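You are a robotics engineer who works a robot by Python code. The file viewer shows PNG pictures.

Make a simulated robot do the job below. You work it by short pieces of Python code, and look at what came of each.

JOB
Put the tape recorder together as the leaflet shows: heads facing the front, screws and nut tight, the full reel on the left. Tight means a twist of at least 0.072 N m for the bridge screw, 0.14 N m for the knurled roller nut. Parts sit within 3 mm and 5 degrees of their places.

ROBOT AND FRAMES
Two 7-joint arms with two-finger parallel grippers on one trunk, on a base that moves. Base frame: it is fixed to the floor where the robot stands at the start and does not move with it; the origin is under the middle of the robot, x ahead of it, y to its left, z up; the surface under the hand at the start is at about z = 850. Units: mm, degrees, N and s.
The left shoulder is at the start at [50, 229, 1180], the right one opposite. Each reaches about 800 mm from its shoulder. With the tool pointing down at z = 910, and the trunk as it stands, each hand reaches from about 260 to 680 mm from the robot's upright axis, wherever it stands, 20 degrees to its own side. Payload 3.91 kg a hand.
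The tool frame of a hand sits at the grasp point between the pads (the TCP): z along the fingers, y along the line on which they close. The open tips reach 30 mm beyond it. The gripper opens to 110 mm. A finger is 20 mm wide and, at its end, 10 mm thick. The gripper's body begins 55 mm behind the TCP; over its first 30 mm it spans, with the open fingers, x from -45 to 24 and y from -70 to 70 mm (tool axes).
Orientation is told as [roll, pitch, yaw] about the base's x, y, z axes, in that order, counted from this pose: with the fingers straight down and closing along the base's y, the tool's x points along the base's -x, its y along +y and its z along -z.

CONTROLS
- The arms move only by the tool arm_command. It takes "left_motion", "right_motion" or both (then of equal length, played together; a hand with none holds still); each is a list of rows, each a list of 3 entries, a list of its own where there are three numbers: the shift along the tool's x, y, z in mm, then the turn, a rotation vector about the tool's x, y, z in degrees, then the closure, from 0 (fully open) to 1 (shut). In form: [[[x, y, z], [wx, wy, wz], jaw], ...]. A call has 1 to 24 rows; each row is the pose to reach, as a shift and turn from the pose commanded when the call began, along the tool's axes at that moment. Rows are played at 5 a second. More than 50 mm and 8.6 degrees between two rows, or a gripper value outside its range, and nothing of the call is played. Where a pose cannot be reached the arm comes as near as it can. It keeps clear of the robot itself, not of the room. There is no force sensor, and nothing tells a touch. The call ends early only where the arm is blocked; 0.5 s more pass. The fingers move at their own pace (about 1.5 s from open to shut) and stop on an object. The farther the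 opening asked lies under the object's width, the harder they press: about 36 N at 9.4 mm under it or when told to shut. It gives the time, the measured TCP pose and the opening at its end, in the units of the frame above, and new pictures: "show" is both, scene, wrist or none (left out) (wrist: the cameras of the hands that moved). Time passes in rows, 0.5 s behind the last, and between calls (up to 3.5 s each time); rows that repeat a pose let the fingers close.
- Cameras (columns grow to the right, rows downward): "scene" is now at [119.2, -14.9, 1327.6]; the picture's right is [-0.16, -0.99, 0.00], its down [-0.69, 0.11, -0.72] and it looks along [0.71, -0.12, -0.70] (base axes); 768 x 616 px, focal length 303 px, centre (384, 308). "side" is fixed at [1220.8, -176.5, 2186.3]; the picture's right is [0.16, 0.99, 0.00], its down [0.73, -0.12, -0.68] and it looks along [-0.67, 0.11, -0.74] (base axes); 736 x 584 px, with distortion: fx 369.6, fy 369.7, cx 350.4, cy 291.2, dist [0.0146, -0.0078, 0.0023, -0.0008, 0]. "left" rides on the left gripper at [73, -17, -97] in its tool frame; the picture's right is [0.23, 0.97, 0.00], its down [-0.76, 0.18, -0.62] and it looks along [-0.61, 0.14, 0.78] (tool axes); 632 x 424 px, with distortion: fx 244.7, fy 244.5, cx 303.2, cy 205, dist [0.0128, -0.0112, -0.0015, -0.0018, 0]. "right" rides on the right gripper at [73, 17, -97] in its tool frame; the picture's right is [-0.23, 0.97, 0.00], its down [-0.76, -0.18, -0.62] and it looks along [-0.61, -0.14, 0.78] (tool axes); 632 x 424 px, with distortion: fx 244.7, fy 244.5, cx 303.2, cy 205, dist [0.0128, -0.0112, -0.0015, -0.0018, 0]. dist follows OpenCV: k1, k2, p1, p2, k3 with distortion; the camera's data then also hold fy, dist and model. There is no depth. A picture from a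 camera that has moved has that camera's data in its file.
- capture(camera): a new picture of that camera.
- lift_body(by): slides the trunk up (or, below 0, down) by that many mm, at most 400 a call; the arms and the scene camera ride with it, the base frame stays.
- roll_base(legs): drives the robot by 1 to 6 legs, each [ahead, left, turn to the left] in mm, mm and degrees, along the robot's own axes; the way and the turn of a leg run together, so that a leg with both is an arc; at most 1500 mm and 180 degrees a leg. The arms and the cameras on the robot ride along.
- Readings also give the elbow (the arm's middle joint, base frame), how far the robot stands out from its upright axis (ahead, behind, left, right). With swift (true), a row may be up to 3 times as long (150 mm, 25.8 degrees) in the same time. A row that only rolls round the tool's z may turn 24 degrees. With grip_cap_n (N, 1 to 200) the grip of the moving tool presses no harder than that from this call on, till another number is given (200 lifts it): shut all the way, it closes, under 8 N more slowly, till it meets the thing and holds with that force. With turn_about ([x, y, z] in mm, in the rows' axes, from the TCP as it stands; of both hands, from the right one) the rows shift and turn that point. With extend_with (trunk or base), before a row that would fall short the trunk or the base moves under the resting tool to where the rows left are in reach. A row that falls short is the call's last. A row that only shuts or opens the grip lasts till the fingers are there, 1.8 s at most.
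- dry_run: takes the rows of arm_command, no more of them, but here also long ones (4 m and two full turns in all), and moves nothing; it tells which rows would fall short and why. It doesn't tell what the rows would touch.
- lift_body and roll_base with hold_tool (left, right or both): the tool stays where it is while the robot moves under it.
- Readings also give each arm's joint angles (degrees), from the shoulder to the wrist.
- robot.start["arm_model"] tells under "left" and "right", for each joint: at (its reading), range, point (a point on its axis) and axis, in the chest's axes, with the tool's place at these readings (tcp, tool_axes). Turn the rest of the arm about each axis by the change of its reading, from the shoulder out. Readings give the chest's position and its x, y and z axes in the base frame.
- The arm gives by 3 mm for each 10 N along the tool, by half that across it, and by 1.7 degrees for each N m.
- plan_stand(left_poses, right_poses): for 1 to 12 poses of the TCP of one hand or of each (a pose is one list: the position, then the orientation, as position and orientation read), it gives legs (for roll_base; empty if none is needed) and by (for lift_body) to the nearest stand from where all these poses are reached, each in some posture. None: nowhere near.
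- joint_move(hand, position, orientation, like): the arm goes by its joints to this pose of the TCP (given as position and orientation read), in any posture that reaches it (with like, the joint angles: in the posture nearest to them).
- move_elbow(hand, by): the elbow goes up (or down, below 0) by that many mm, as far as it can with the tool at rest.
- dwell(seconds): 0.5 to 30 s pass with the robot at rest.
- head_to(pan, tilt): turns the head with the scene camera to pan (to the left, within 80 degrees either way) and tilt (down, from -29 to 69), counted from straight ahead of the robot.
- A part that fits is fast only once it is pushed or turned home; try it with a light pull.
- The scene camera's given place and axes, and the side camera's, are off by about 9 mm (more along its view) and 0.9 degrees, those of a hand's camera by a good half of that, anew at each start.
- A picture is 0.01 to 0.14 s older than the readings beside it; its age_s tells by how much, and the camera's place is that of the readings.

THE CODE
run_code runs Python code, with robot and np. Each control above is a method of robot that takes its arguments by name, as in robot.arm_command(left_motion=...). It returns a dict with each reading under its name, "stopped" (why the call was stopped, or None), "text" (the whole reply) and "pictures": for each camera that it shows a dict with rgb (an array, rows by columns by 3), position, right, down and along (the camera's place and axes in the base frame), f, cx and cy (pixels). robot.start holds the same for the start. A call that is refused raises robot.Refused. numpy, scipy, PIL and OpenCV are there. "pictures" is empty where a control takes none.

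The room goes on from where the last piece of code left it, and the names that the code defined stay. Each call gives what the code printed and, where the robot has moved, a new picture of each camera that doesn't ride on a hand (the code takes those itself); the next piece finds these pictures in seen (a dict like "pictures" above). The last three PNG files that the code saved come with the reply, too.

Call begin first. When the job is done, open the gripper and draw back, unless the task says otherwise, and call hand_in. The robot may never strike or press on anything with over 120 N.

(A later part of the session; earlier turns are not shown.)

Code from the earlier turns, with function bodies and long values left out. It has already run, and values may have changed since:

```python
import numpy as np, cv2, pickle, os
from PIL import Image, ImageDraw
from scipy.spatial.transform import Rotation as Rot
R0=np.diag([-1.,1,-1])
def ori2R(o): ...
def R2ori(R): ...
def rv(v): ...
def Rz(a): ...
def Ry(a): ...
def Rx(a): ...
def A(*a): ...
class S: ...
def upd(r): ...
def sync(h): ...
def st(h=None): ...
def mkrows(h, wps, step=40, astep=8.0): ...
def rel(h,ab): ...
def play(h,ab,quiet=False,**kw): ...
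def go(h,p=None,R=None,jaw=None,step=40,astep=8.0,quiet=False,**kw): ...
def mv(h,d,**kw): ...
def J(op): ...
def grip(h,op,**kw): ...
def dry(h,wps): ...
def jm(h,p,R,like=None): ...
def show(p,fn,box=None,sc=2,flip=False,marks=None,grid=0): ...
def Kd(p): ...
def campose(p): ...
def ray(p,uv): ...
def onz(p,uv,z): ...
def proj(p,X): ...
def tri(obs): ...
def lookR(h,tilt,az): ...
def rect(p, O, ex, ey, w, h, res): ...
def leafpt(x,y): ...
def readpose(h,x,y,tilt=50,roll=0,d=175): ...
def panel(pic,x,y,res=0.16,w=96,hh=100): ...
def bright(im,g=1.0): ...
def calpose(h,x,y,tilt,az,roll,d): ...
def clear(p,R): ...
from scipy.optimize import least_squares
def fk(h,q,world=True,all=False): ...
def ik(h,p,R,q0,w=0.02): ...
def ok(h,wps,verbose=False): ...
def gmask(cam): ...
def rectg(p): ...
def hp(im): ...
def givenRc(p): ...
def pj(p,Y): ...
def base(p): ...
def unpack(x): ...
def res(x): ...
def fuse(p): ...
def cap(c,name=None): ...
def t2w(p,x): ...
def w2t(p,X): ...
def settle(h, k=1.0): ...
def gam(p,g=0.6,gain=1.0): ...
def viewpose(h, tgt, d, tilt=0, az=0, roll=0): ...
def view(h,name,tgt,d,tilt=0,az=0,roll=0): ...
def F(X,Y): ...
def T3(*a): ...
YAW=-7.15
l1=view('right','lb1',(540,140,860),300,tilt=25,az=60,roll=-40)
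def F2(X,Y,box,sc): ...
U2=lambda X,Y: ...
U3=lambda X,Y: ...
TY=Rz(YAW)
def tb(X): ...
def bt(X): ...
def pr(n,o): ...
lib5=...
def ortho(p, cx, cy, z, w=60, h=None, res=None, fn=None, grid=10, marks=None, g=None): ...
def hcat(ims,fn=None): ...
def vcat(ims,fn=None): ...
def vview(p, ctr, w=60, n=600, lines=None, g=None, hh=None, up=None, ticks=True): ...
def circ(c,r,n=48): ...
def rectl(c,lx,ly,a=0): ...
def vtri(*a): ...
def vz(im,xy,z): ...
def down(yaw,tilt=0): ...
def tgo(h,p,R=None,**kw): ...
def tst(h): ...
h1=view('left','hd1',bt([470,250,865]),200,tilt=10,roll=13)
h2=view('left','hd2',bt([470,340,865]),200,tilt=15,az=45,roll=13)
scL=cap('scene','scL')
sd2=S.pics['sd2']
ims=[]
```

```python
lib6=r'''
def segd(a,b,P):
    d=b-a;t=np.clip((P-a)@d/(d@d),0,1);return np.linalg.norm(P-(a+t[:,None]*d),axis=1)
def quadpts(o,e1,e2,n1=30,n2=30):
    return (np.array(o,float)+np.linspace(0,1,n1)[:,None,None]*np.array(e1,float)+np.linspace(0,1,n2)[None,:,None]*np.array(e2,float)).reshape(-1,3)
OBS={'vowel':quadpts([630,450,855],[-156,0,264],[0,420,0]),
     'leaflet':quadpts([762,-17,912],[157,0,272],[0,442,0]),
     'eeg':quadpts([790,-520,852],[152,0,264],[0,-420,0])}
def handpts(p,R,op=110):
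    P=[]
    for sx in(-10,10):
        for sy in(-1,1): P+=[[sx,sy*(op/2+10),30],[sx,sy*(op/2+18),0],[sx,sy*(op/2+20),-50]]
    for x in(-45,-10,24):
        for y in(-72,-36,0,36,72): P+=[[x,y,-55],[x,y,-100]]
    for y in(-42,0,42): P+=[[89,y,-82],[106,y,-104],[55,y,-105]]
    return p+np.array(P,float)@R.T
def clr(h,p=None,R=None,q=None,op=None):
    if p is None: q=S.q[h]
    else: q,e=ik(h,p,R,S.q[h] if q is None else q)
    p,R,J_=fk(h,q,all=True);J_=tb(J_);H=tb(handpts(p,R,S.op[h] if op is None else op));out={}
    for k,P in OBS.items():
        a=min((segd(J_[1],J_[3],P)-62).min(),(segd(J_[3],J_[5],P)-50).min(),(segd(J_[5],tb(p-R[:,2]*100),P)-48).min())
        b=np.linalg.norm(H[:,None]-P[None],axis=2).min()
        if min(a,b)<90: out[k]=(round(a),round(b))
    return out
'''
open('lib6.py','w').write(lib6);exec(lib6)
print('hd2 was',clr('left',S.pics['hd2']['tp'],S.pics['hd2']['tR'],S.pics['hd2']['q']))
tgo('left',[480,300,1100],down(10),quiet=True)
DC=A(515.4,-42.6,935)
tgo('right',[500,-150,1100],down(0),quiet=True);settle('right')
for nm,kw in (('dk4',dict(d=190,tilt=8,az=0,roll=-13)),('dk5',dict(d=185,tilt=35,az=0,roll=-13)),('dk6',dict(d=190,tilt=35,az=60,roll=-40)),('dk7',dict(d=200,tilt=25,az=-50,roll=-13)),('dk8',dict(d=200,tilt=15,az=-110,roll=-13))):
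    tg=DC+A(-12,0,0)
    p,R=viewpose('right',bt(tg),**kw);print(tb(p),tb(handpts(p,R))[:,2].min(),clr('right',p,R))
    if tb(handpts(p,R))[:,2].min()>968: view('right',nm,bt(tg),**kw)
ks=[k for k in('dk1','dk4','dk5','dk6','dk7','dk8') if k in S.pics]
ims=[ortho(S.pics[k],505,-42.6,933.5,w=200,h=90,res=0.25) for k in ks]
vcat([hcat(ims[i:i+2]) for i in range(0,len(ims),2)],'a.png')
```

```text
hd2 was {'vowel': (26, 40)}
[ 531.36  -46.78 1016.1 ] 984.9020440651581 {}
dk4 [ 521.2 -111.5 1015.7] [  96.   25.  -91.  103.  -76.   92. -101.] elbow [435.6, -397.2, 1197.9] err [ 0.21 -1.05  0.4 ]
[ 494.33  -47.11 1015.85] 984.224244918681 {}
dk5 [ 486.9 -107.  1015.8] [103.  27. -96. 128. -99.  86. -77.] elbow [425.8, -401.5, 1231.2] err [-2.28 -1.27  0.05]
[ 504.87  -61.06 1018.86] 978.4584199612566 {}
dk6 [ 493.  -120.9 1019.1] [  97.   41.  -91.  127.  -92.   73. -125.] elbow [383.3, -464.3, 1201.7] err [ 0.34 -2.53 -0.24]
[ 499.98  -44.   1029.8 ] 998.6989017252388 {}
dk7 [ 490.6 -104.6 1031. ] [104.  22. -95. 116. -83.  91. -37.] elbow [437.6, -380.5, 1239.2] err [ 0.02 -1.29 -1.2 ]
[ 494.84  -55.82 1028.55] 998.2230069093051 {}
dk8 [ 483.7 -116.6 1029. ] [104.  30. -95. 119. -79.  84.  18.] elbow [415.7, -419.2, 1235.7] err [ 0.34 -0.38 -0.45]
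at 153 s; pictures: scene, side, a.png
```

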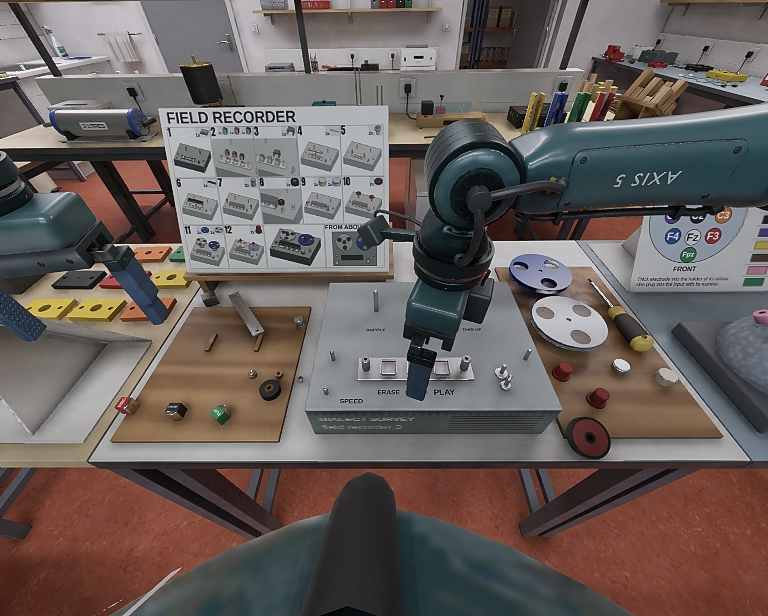

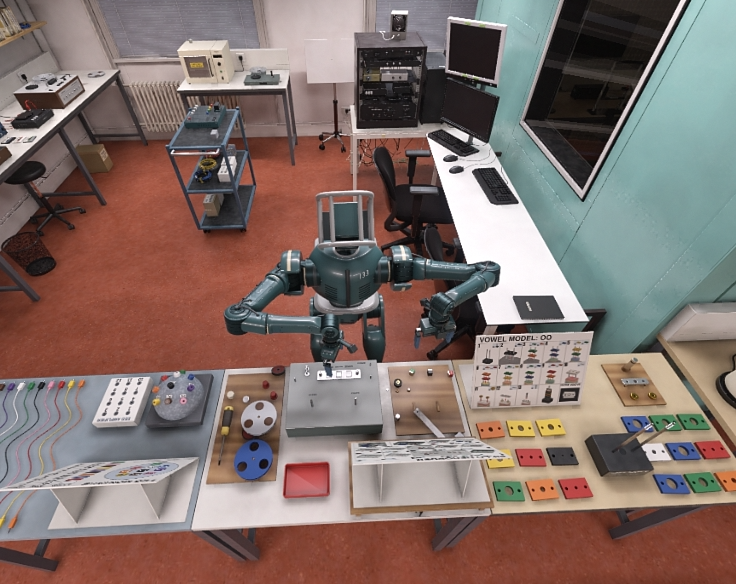

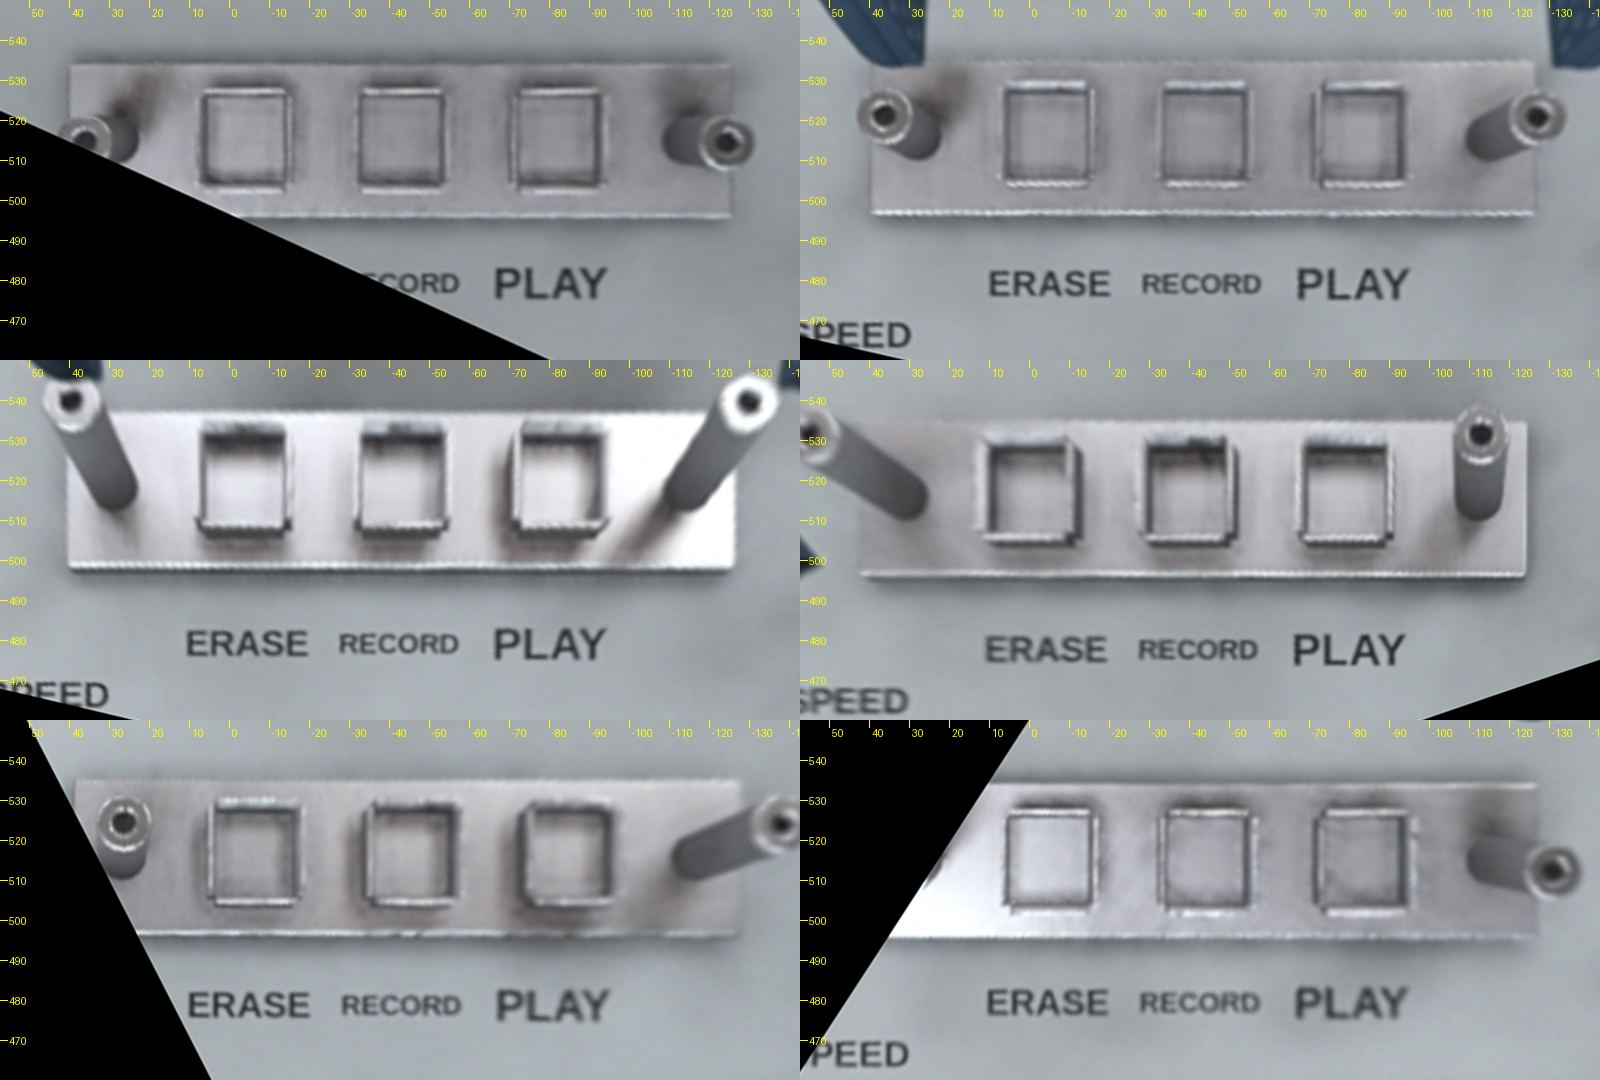

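```python
lib7=r'''
def og(p,cx,cy,z,w,h,res):
    ys=cy+w/2-np.arange(int(round(w/res))+1)*res;xs=cx+h/2-np.arange(int(round(h/res))+1)*res
    X=np.stack(np.broadcast_arrays(xs[:,None],ys[None,:],np.full((1,1),float(z))),-1)@TY.T
    o,Rc=campose(p);Y=(X-o)@Rc
    uv=proj(p,X.reshape(-1,3)).reshape(len(xs),len(ys),2).astype(np.float32)
    good=(Y[...,2]>20)&(np.hypot(Y[...,0],Y[...,1])/np.maximum(Y[...,2],1)<1.55)&(uv[...,0]>1)&(uv[...,0]<630)&(uv[...,1]>1)&(uv[...,1]<300)
    g=cv2.cvtColor(p['rgb'],cv2.COLOR_RGB2GRAY).astype(np.float32)
    return cv2.remap(g,uv[...,0],uv[...,1],cv2.INTER_CUBIC,borderMode=cv2.BORDER_REPLICATE),good
def matchp(p,pt,rng=3,thr=0.8):
    cx,cy,z,w,h,T=pt;res=0.2
    im,good=og(p,cx,cy,z,w+2*rng,h+2*rng,res);n=int(round(rng/res))
    if not good[n:-n,n:-n].all(): return None
    r=cv2.matchTemplate(cv2.GaussianBlur(im,(0,0),1.5),T,cv2.TM_CCOEFF_NORMED);j,i=np.unravel_index(r.argmax(),r.shape)
    if r[j,i]<thr or min(i,j)==0 or i==r.shape[1]-1 or j==r.shape[0]-1: return None
    di=i-n+0.5*(r[j,i-1]-r[j,i+1])/(r[j,i-1]-2*r[j,i]+r[j,i+1]);dj=j-n+0.5*(r[j-1,i]-r[j+1,i])/(r[j-1,i]-2*r[j,i]+r[j+1,i])
    return proj(p,bt([cx-dj*res,cy-di*res,z])),r[j,i]
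def mkp(p,cx,cy,z,w,h): return [cx,cy,z,w,h,cv2.GaussianBlur(og(p,cx,cy,z,w,h,0.2)[0],(0,0),1.5)]
def reg(p,verbose=True,sig=0.4):
    if 'tpf' not in p: p['tpf']=p['tp'].copy();p['tRf']=p['tR'].copy()
    p['tp']=p['tpf'].copy();p['tR']=p['tRf'].copy()
    m=[(k,matchp(p,PT[k])) for k in PT];m=[(k,v[0]) for k,v in m if v is not None]
    if not m:
        if verbose: print('reg: no match')
        return None
    X=np.array([bt(PX[k]) for k,_ in m]);uv=np.array([v for _,v in m])
    def f(x):
        q=dict(p);q['tp']=p['tpf']+x[:3];q['tR']=rv(x[3:])@p['tRf']
        return np.r_[((proj(q,X)-uv)/0.12).ravel(),x[:3]/sig,x[3:]/0.04]
    s=least_squares(f,np.zeros(6),loss='soft_l1',f_scale=2);x=s.x
    p['tp']=p['tpf']+x[:3];p['tR']=rv(x[3:])@p['tRf']
    if verbose: print('reg',[k for k,_ in m],'shift',tb(x[:3]),'px',round(float(np.abs(s.fun[:-6]).max()*0.12),2))
    return x
'''
open('lib7.py','w').write(lib7);exec(lib7)
dks=['dk%d'%i for i in range(1,9)];P4=S.pics['dk4'];P3=S.pics['dk3']
PT={'ERASE':mkp(P4,479.3,-4.8,933.7,33,10),'RECORD':mkp(P4,479.3,-42.8,933.7,33,10),'PLAY':mkp(P4,479.3,-80.5,933.7,32,11),'SPEED':mkp(S.pics['dk6'],465,42,933.7,22,9)}
for nm,uv in(('SUPPLY',(672,510)),('TAKEUP',(992,355))):
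    c=tb(onz(P3,F(*uv),933.7));PT[nm]=mkp(P3 if nm=='SUPPLY' else S.pics['dk1'],c[0],c[1],933.7,32,10);print(c)
ob=[]
for k in dks:
    for n_ in PT:
        m=matchp(S.pics[k],PT[n_])
        if m: ob.append((k,n_,m[0]))
def darkc(p,c,z,r=2.6):
    c=np.array(c,float)
    for it in range(3):
        im,good=og(p,c[0],c[1],z,8,8,0.1)
        if not good.all(): return None
        xs=c[0]+4-np.arange(81)*0.1;ys=c[1]+4-np.arange(81)*0.1
        m=np.hypot(xs[:,None]-c[0],ys[None]-c[1])<r+0.6
        th=(np.percentile(im[m],5)*0.6+np.percentile(im[m],80)*0.4);w=((im<th)&m).astype(float)
        c=A((w*xs[:,None]).sum()/w.sum(),(w*ys[None]).sum()/w.sum())
    return proj(p,bt([c[0],c[1],z]))
for k in dks:
    for n_,c in(('postL',(515.4,27.4)),('postR',(515.4,-112.6))):
        uv=darkc(S.pics[k],c,959.8)
        if uv is not None and not(k in('dk1',) and n_=='postL'): ob.append((k,n_,uv))
pn=list(PT)+['postL','postR'];X0=np.array([PT[n_][:3] for n_ in PT]+[[515.4,27.4,959.8],[515.4,-112.6,959.8]])
def f(x):
    X=X0+x[:24].reshape(8,3);X[:6,2]=X[0,2];d=x[24:].reshape(-1,6);out=[]
    for k,n_,uv in ob:
        q=dict(S.pics[k]);i=dks.index(k);q['tp']=q['tp']+d[i,:3];q['tR']=rv(d[i,3:])@q['tR']
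        out.append((proj(q,bt(X[pn.index(n_)]))-uv)/(0.25 if n_[0]=='p' else 0.12))
    return np.r_[np.concatenate(out),(d/A(.37,.37,.37,.04,.04,.04)).ravel(),x[:24]*0.01]
s=least_squares(f,np.zeros(24+48),loss='soft_l1',f_scale=2)
X=X0+s.x[:24].reshape(8,3);X[:6,2]=X[0,2];PX=dict(zip(pn,X));print(PX);d=s.x[24:].reshape(-1,6);print(d)
print([(o[0],o[1],np.round(r,1).tolist()) for o,r in zip(ob,s.fun[:2*len(ob)].reshape(-1,2)) if np.abs(r).max()>2],len(ob))
for i,k in enumerate(dks):
    q=S.pics[k];q['tpf']=q['tp'].copy();q['tRf']=q['tR'].copy();q['tp']=q['tp']+d[i,:3];q['tR']=rv(d[i,3:])@q['tR']
```

```text
[591.52  16.4  933.7 ]
[ 591.09 -138.73  933.7 ]
{'ERASE': array([479.24,  -4.2 , 933.17]), 'RECORD': array([479.25, -42.29, 933.17]), 'PLAY': array([479.27, -80.04, 933.17]), 'SPEED': array([466.39,  42.03, 933.17]), 'SUPPLY': array([591.44,  16.01, 933.17]), 'TAKEUP': array([ 591.17, -139.1 ,  933.17]), 'postL': array([515.07,  27.44, 960.3 ]), 'postR': array([ 514.81, -112.38,  960.35])}
[[-0.12  0.01  0.12 -0.    0.   -0.01]
 [-0.05  0.06  0.41  0.02 -0.03  0.  ]
 [-0.26 -0.41  0.2  -0.01  0.01 -0.02]
 [ 0.02  0.54 -0.09  0.    0.    0.  ]
 [-0.27 -0.08  0.   -0.01  0.01  0.02]
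 [ 1.2  -0.62 -0.04  0.01 -0.    0.01]
 [ 0.33  0.31 -0.46 -0.01 -0.02  0.  ]
 [-0.31  0.13 -0.17  0.    0.   -0.01]]
[] 42
at 153 s; pictures: none, as the robot has not moved
```

```python
DC=A(514.94,-42.47,0)
rows_=[]
for k in('dk4','dk5','dk6','dk8'):
    rows_.append(ortho(S.pics[k],515,-42.5,940.5,w=120,h=36,res=0.08,grid=5,marks=[rectl([DC[0],DC[1]+dy,0],22,20) for dy in(38,0,-38)]))
vcat(rows_,'a.png')
```

```text
at 153 s; pictures: a.png
```

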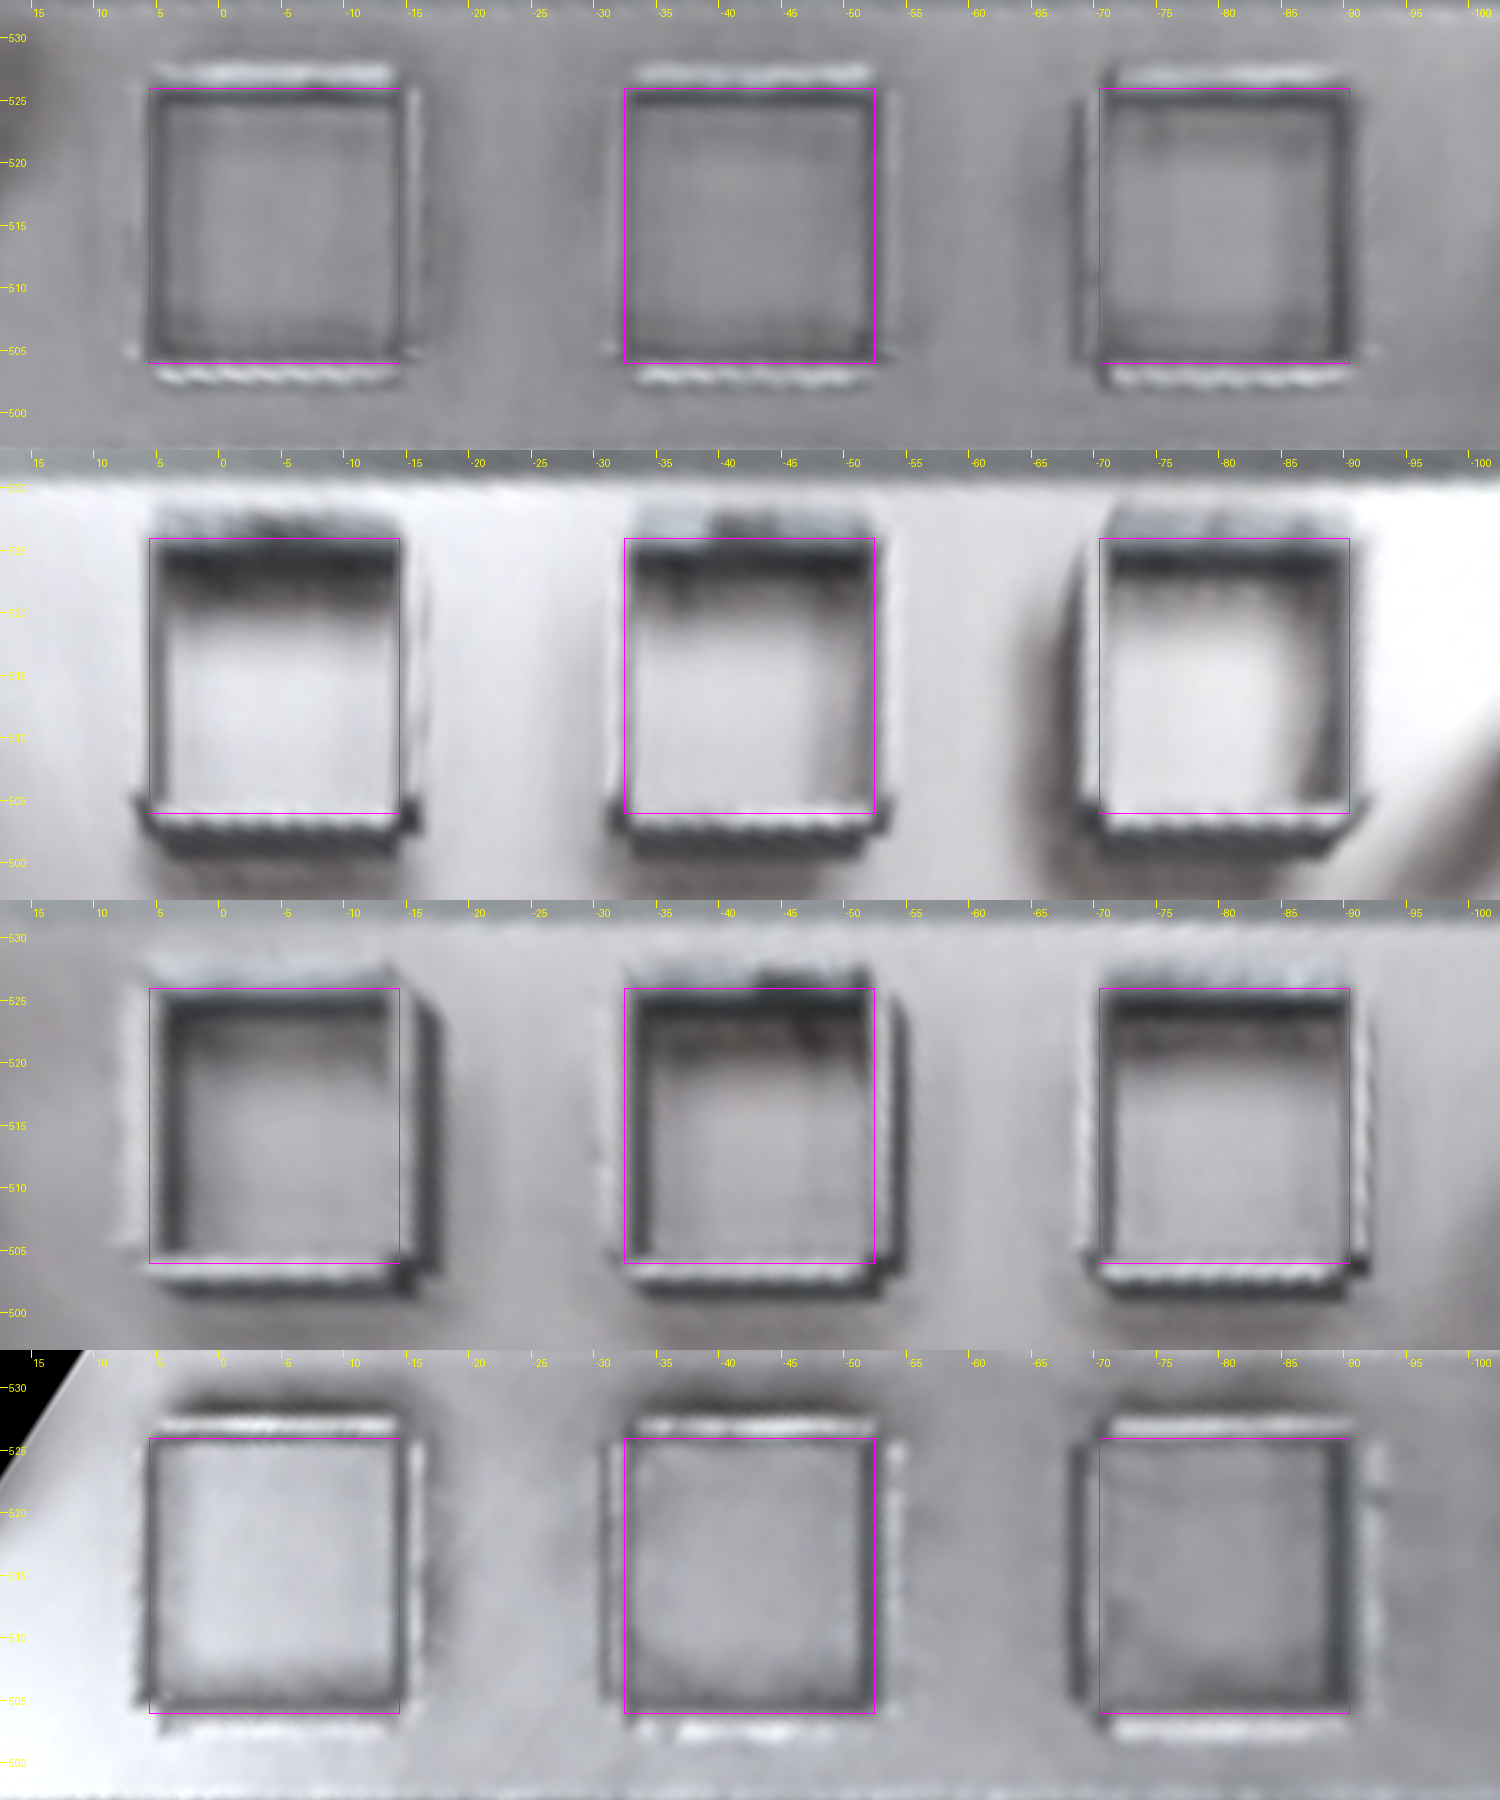

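```python
lib8=r'''
def rest(t=0.5): return upd(robot.dwell(seconds=t))
def adopt(h,p,k=1.0):
    S.cp[h]=S.cp[h]+k*(p['tp']-S.cp[h]);S.cR[h]=rv(k*Rot.from_matrix(p['tR']@S.cR[h].T).as_rotvec(degrees=True))@S.cR[h]
def fine(h,pt,R,n=1,usereg=False,step=40,name=None,**kw):
    # free-air move to table point pt, then correct by the measured pose
    tgo(h,pt,R,quiet=True,step=step,**kw)
    for i in range(n+1):
        rest();p=cap(h,name)
        x=reg(p,False) if usereg else None
        e=tb(p['tp'])-np.array(pt);ea=Rot.from_matrix(p['tR']@R.T).as_rotvec(degrees=True)
        print(' fine err',e,ea,'reg' if x is not None else '')
        if i==n or (np.linalg.norm(e)<(0.3 if x is not None else 0.6) and np.linalg.norm(ea)<0.25): break
        adopt(h,p,1.0 if (x is not None or np.linalg.norm(e)>2.5) else 0.75);tgo(h,pt,R,quiet=True)
    return p
def tcp_for(pt,R,off):
    # table TCP such that the tool point off lies at table point pt
    return np.array(pt,float)-tb(R@np.array(off,float))
def tl(p,pts): return tb(t2w(p,pts))
def fingers(p,op=None):
    op=p['op'] if op is None else op
    return [(tl(p,[[-10,s*op/2,20],[-10,s*op/2,30],[10,s*op/2,30],[10,s*op/2,20]]),(0,255,255)) for s in(-1,1)]
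def box(c,lx,ly,z0,z1,a=0):
    r0=rectl([c[0],c[1],z0],lx,ly,a);r1=rectl([c[0],c[1],z1],lx,ly,a)
    return [r0,r1]+[np.array([r0[i],r1[i]]) for i in range(4)]
def cyl(c,r,z0,z1): return [circ([c[0],c[1],z0],r),circ([c[0],c[1],z1],r)]
'''
open('lib8.py','w').write(lib8);exec(lib8)
tgo('right',[500,-200,1080],down(0),quiet=True)
tgo('right',[480,-330,1080],down(0),quiet=True)
HB=A(483.4,323,0);R=down(0)
for z in(930,896): print(clr('left',bt([HB[0],HB[1],z]),R,op=30))
tgo('left',[483,300,1000],R,jaw=J(32),quiet=True)
p=fine('left',[HB[0],HB[1],918],R);tst('left');print(clr('left'))
a=vview(p,[HB[0],HB[1],875],w=80,n=800,lines=box(HB,20.4,18,856,878)+fingers(p),g=0.7)
b=ortho(p,HB[0],HB[1],878,w=50,res=0.0625,grid=5,marks=[rectl(HB,20.4,18)],g=0.7);hcat([a,b],'a.png')
```

```text
{'vowel': (36, 55)}
{'vowel': (33, 57)}
 fine err [ 0.47  0.77 -0.63] [-0.11 -0.36  0.44] 
 fine err [0.88 0.16 0.4 ] [ 0.    0.1  -0.03] 
left table p [484.1  323.47 918.3 ] aim [483.4 323.  918. ] yaw 0.0 rp [-0.   0.2] op 32.4 q [  95   76 -109  125  -97   78 -132] elb [ 275.  524. 1176.]
{'vowel': (33, 55)}
at 161 s; pictures: scene, side, a.png
```

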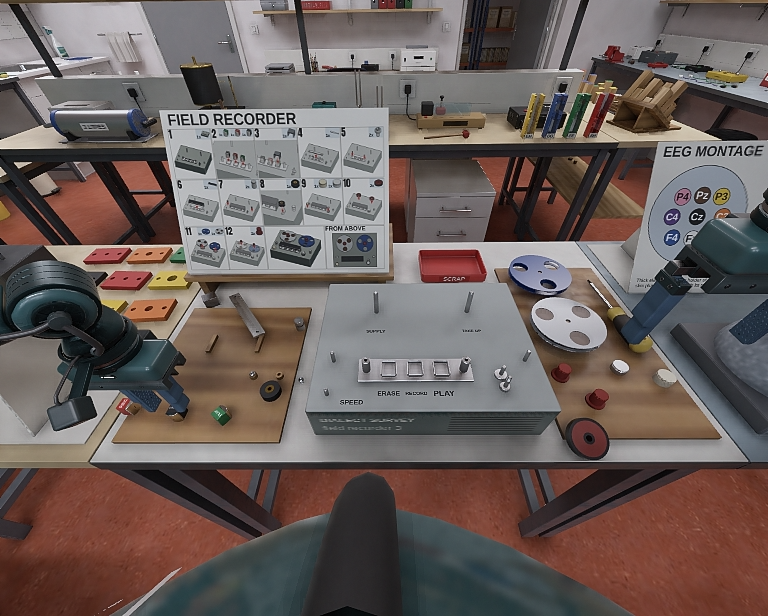

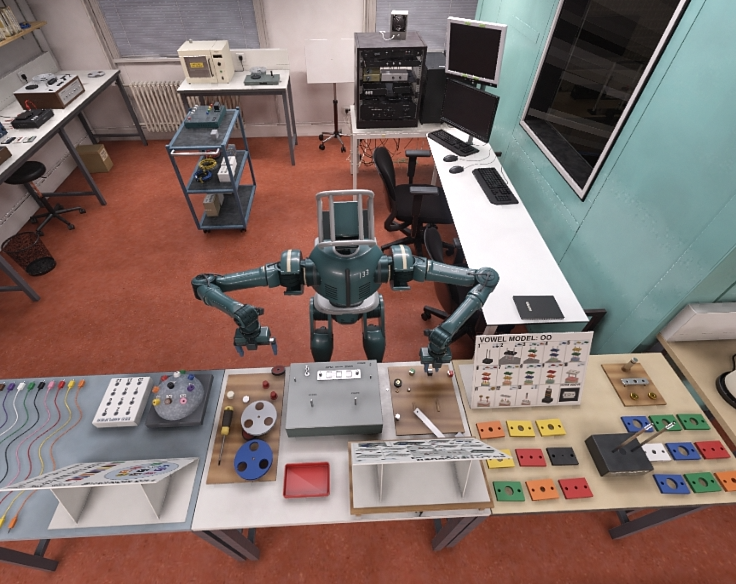

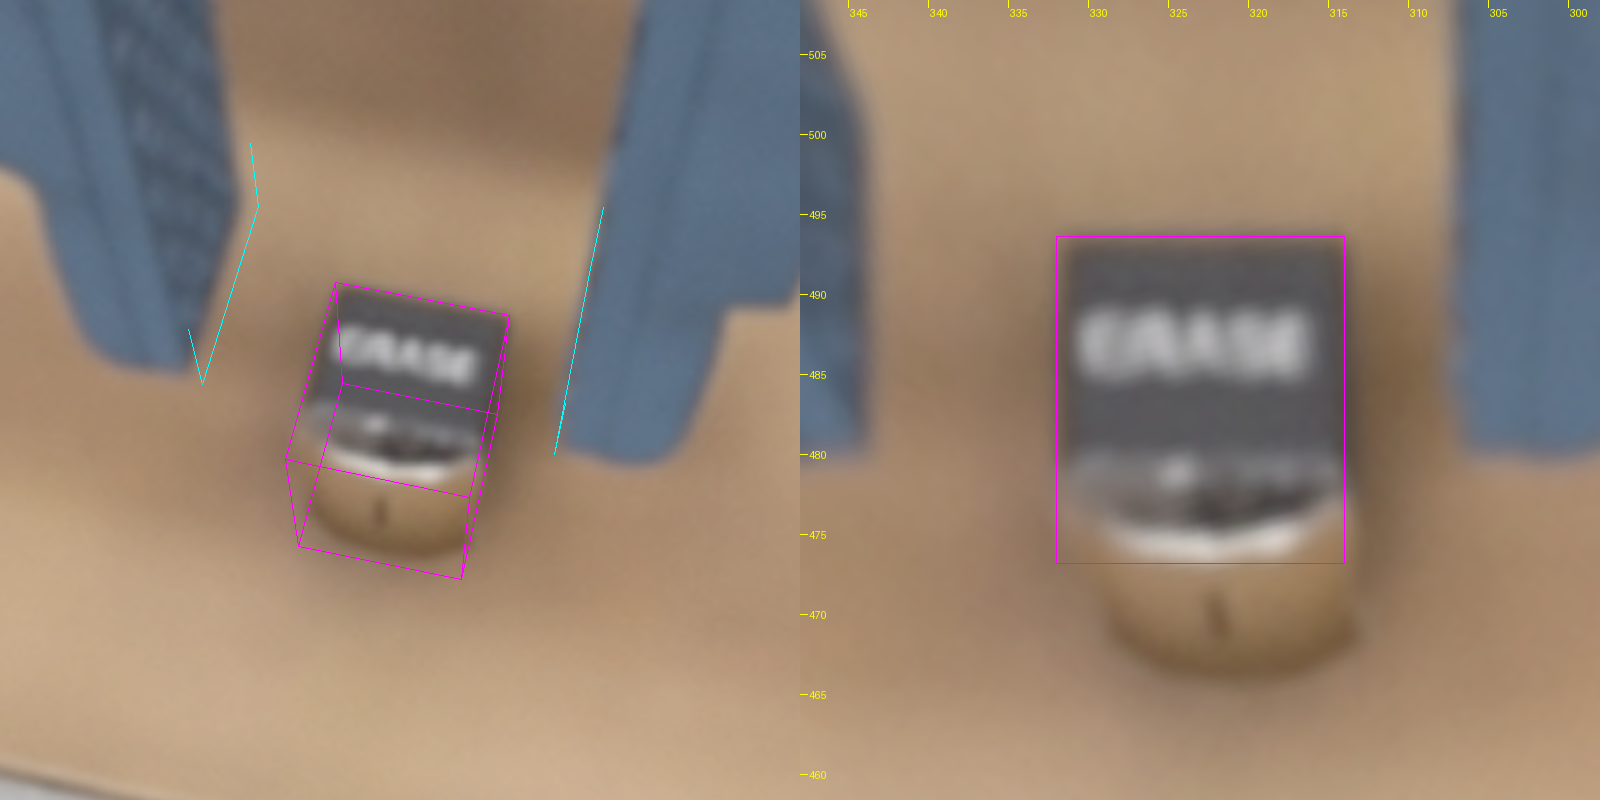

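```python
tgo('left',[HB[0],HB[1],896],R,step=10,quiet=True)
grip('left',0,grip_cap_n=20,quiet=True);rest();g0=cap('left');tst('left')
tgo('left',[HB[0],HB[1],940],R,step=15,quiet=True);rest();g1=cap('left');tst('left')
def inhand(p,lines_tool,ctr=(0,0,30),w=60,n=700,g=0.7,hh=None):
    L=[(tl(p,l[0]),l[1]) if isinstance(l,tuple) else tl(p,l) for l in lines_tool]
    return vview(p,tl(p,ctr),w=w,n=n,lines=L,g=g,up=tb(-p['tR'][:,2]),hh=hh)
hb=box([0,0],20,18,18,40)
hcat([vview(g0,[HB[0],HB[1],870],w=60,n=700,lines=box(HB,20,18,856,878),g=0.7),inhand(g1,hb)],'a.png')
```

```text
left table p [484.19 323.58 895.5 ] aim [483.4 323.  896. ] yaw 0.1 rp [-0.   0.3] op 17.4 q [  92   75 -110  124 -100   75 -131] elb [ 278.  527. 1169.]
left table p [484.2  322.68 940.4 ] aim [483.4 323.  940. ] yaw 0.1 rp [-0.   0.3] op 17.3 q [  96   77 -106  126  -94   81 -132] elb [ 272.  529. 1177.]
at 165 s; pictures: scene, side, a.png
```

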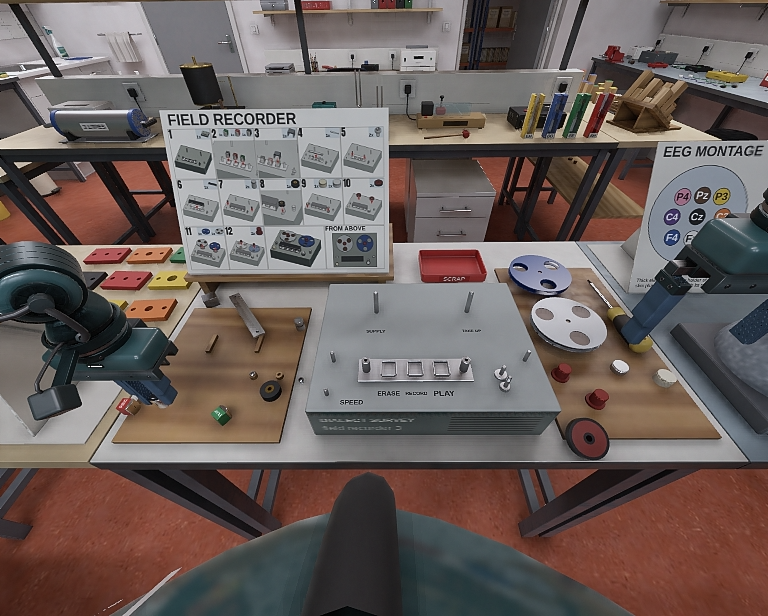

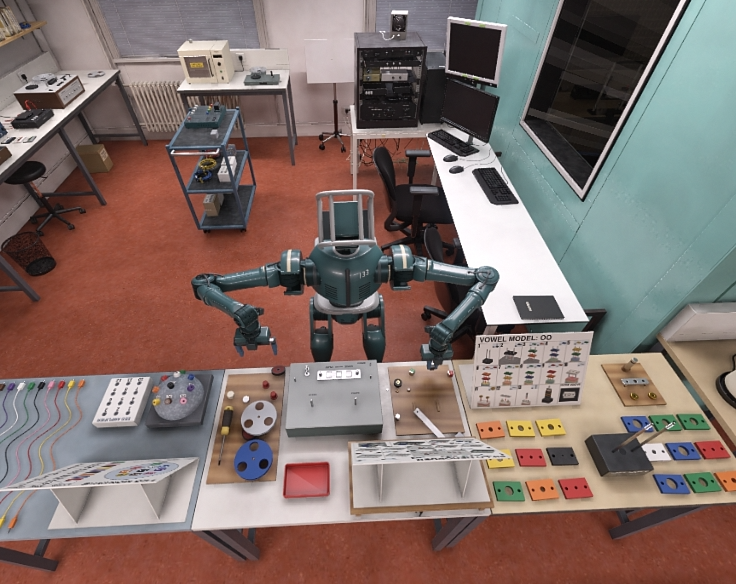

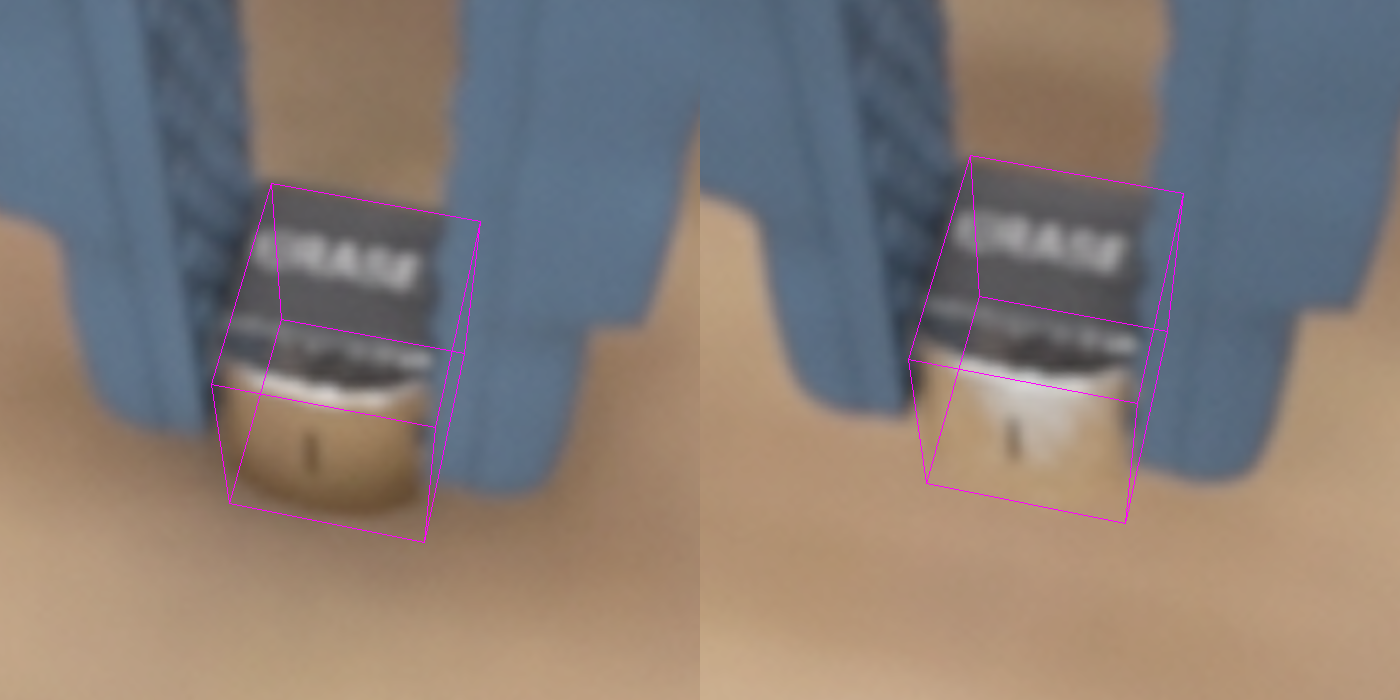

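```python
SK={'erase':A(515.0,-4.47),'rec':A(514.94,-42.47),'play':A(514.87,-80.47)}
tgo('left',[483,300,1030],R,quiet=True)
tgo('left',[515,-4.5,1030],R,quiet=True)
for az,roll in((85,-13),(85,-50),(70,-50)):
    po,Ro=viewpose('right',bt([515,-4,945]),300,tilt=66,az=az,roll=roll)
    print(tb(po),tb(handpts(po,Ro))[:,2].min(),tb(handpts(po,Ro))[:,1].max())
    if ok('right',[(po,Ro)]): break
go('right',po,Ro);tst('right')
p=fine('left',[*SK['erase'],990],R,usereg=True,step=20);tst('left')
o=cap('right');reg(o)
def duo(p,o,ctr,lines,w=60,n=750,fn='a.png',g=0.8): return hcat([vview(q,ctr,w=w,n=n,lines=lines,g=g) for q in(p,o)],fn)
L=[tl(p,l) for l in hb]+[(rectl([*SK['erase'],941],21,19),(0,255,0))]
duo(p,o,[*SK['erase'],950],L)
```

```text
[ 498.52 -157.04 1057.02] 1029.7889232110617 -122.28025556720183
right hand would fall short: row 1 (row 1: joint 7 at its end (1 is at the shoulder); short by 71.0 mm and 39.0 degrees; another posture of the arm reaches the last pose; with extend_with the robot looks for a place from which the rows are in reach)
[ 489.59 -152.86 1060.91] 1005.6797010657131 -95.51637534667194
right p [ 467.7 -212.1 1061.3] o [ 35.1 -36.9  28.6] op 110.2 q [  32   59  -18  130  -75   77 -172] cmd-p [-0.94 -0.51 -0.39]
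right table p [ 490.46 -152.24 1061.3 ] aim [ 489.59 -152.86 1060.91] yaw 35.8 rp [ 35.1 -36.9] op 110.2 q [  32   59  -18  130  -75   77 -172] elb [ 297. -486. 1042.]
 fine err [ 1.53 -0.84 -1.33] [ 0.03  0.2  -0.04] reg
 fine err [ 0.11 -0.33 -0.05] [ 0.07  0.21 -0.02] reg
left table p [514.78  -4.66 990.6 ] aim [515.    -4.47 990.  ] yaw 0.1 rp [-0.   0.3] op 17.3 q [ 102   14 -100  105  -81   80  -92] elb [ 486.  291. 1228.]
reg ['ERASE', 'RECORD', 'PLAY', 'SPEED', 'SUPPLY', 'TAKEUP'] shift [-0.29  0.36 -0.46] px 0.25
at 174 s; pictures: scene, side, a.png
```

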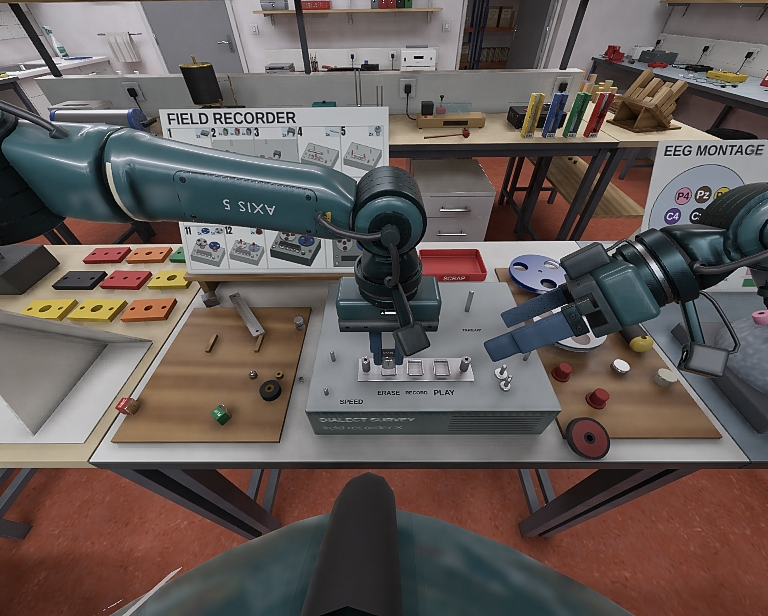

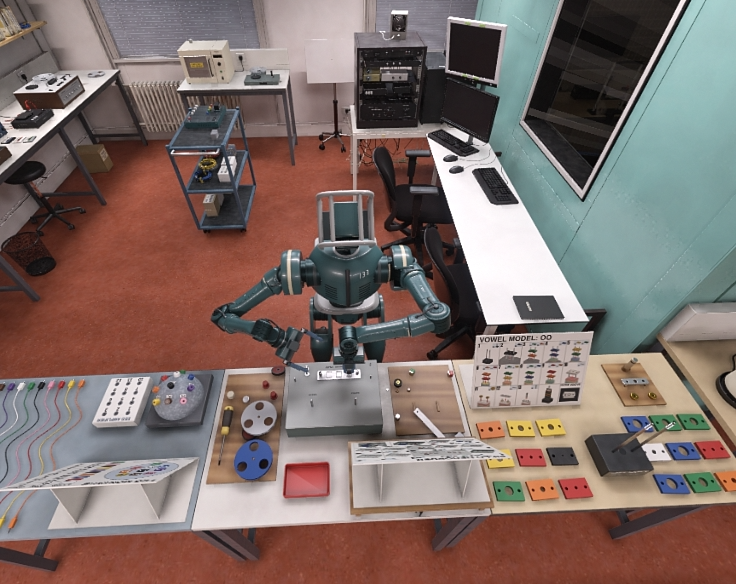

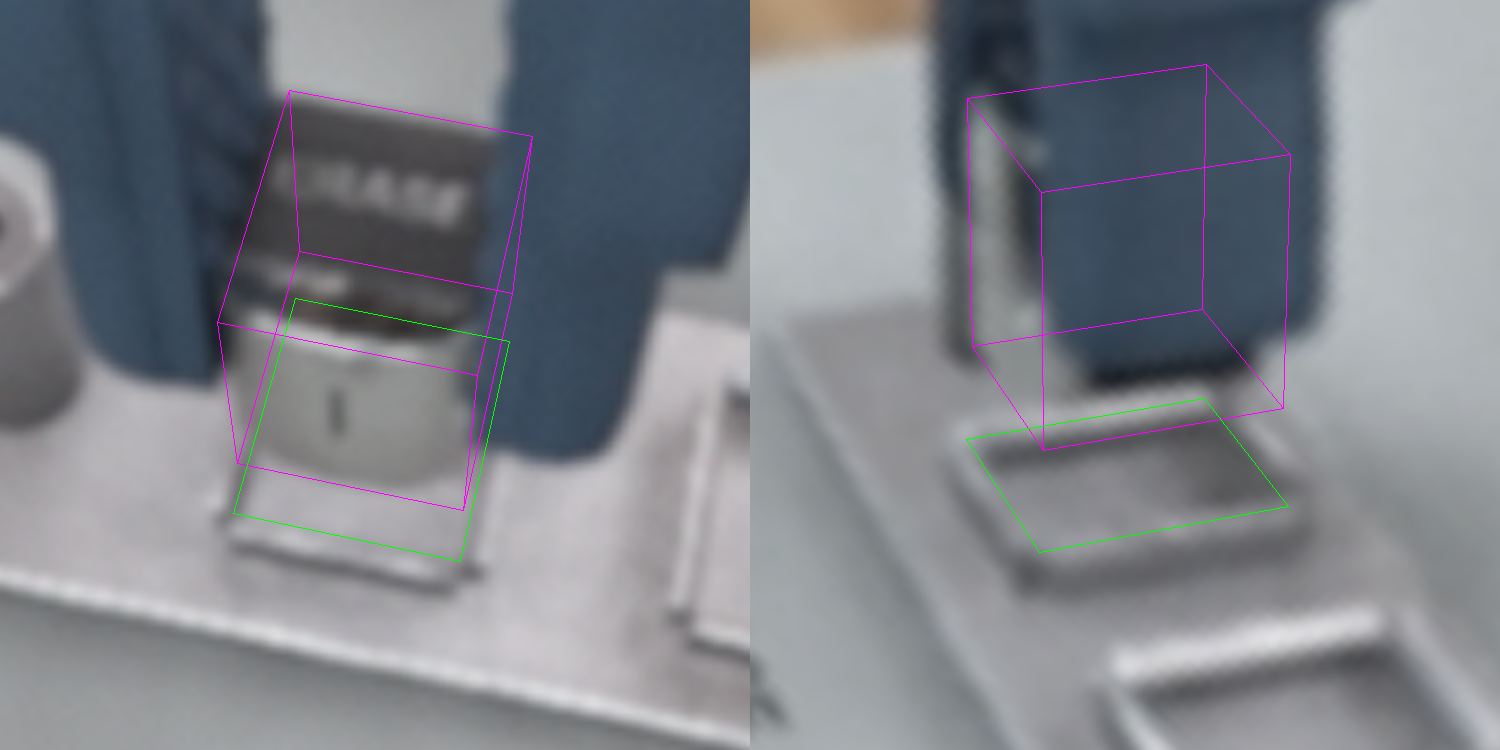

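```python
ims=[vview(l1,[480.2,250.2,867],w=45,n=530,lines=box([480.2,250.2],20,18,856,878,142.8),g=0.7),
     vview(l1,[483.4,323,867],w=45,n=530,lines=box(HB,20,18,856,878,0),g=0.7),
     vview(h1,[493.7,404.3,867],w=45,n=530,lines=box([493.7,404.3],20,18,856,878,87),g=0.7)]
hcat(ims,'a.png')
hcat([vview(o,[*SK['erase'],955],w=50,n=750,g=0.5),vview(cap('scene'),[*SK['erase'],955],w=80,n=750,g=0.6)],'b.png')
print(tb(campose(o)[0]))
```

```text
[ 426.97 -249.02 1090.72]
at 174 s; pictures: a.png, b.png
```

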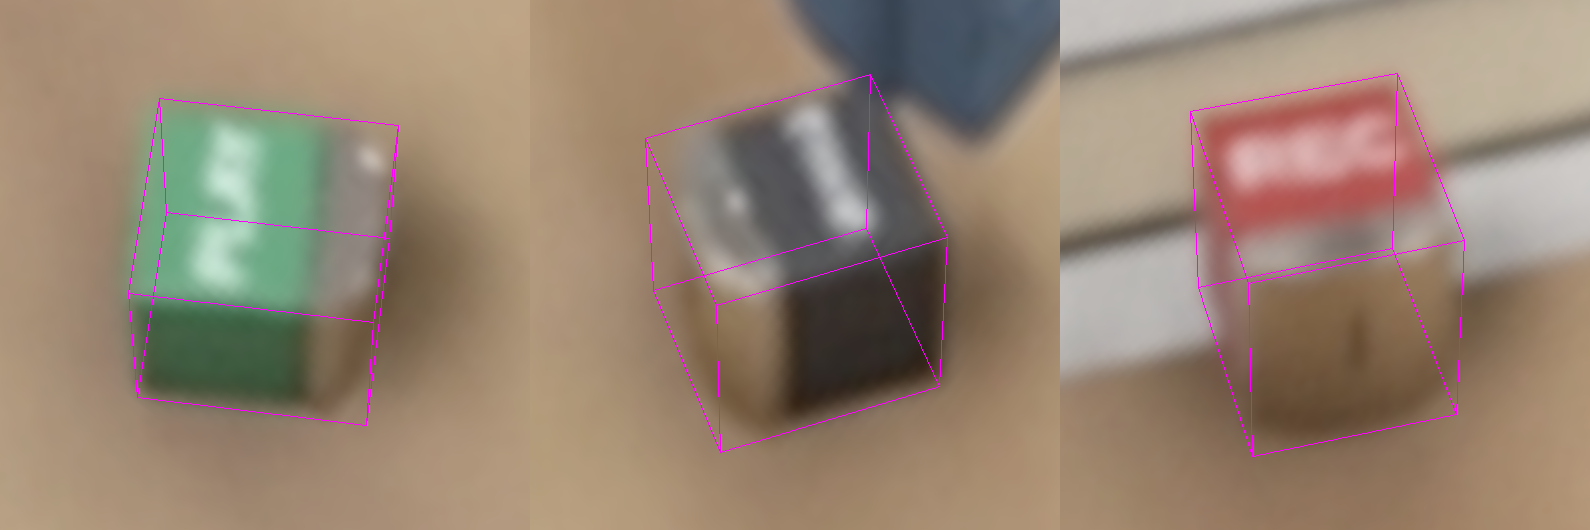

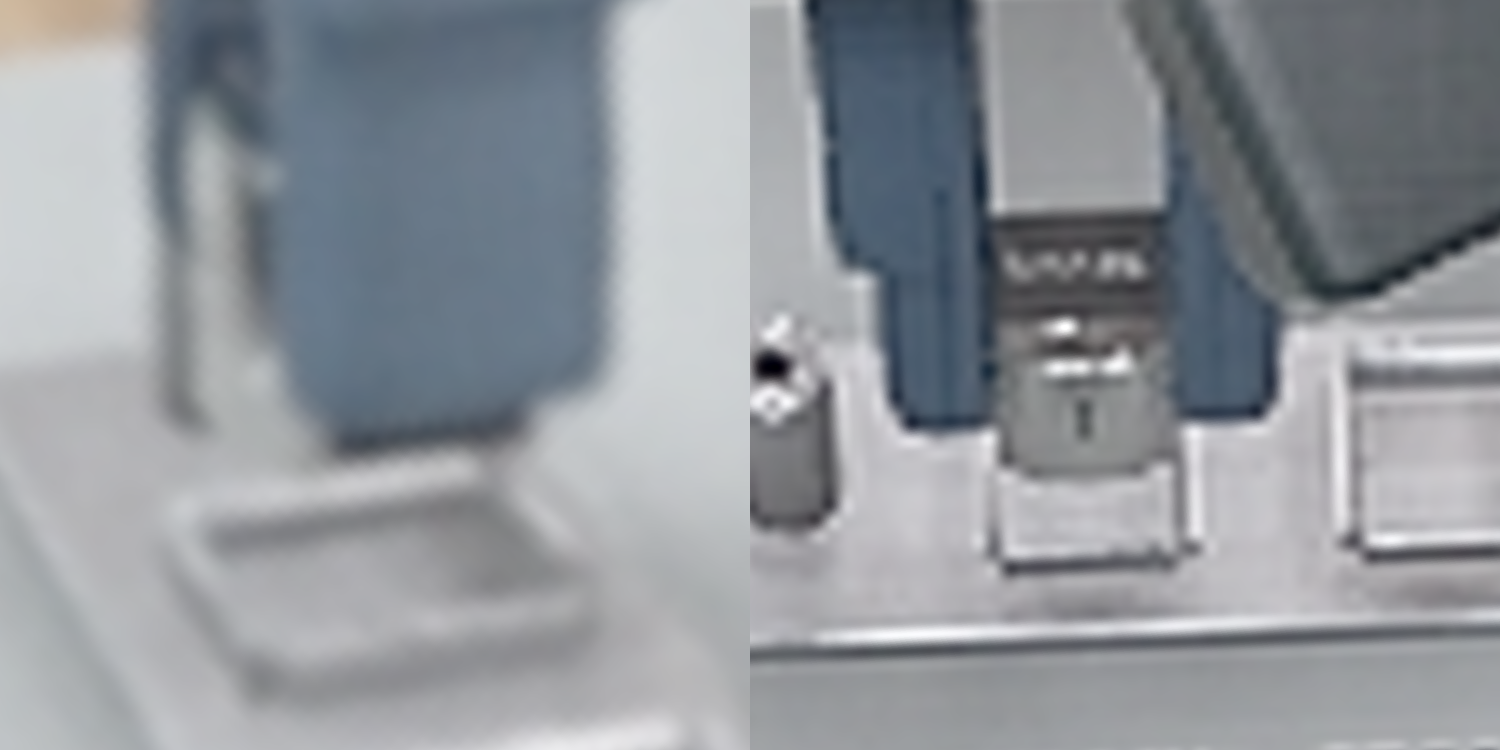

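```python
FL=fingers(p,18)+[(tl(p,[[-10,s*19,20],[-10,s*19,30],[10,s*19,30],[10,s*19,20]]),(255,255,0)) for s in(-1,1)]
ia=vview(p,[*SK['erase'],957],w=50,n=800,lines=FL,g=0.6);ib=vview(o,[*SK['erase'],957],w=50,n=800,lines=FL,g=0.6);hcat([ia,ib],'a.png')
```

```text
at 174 s; pictures: a.png
```

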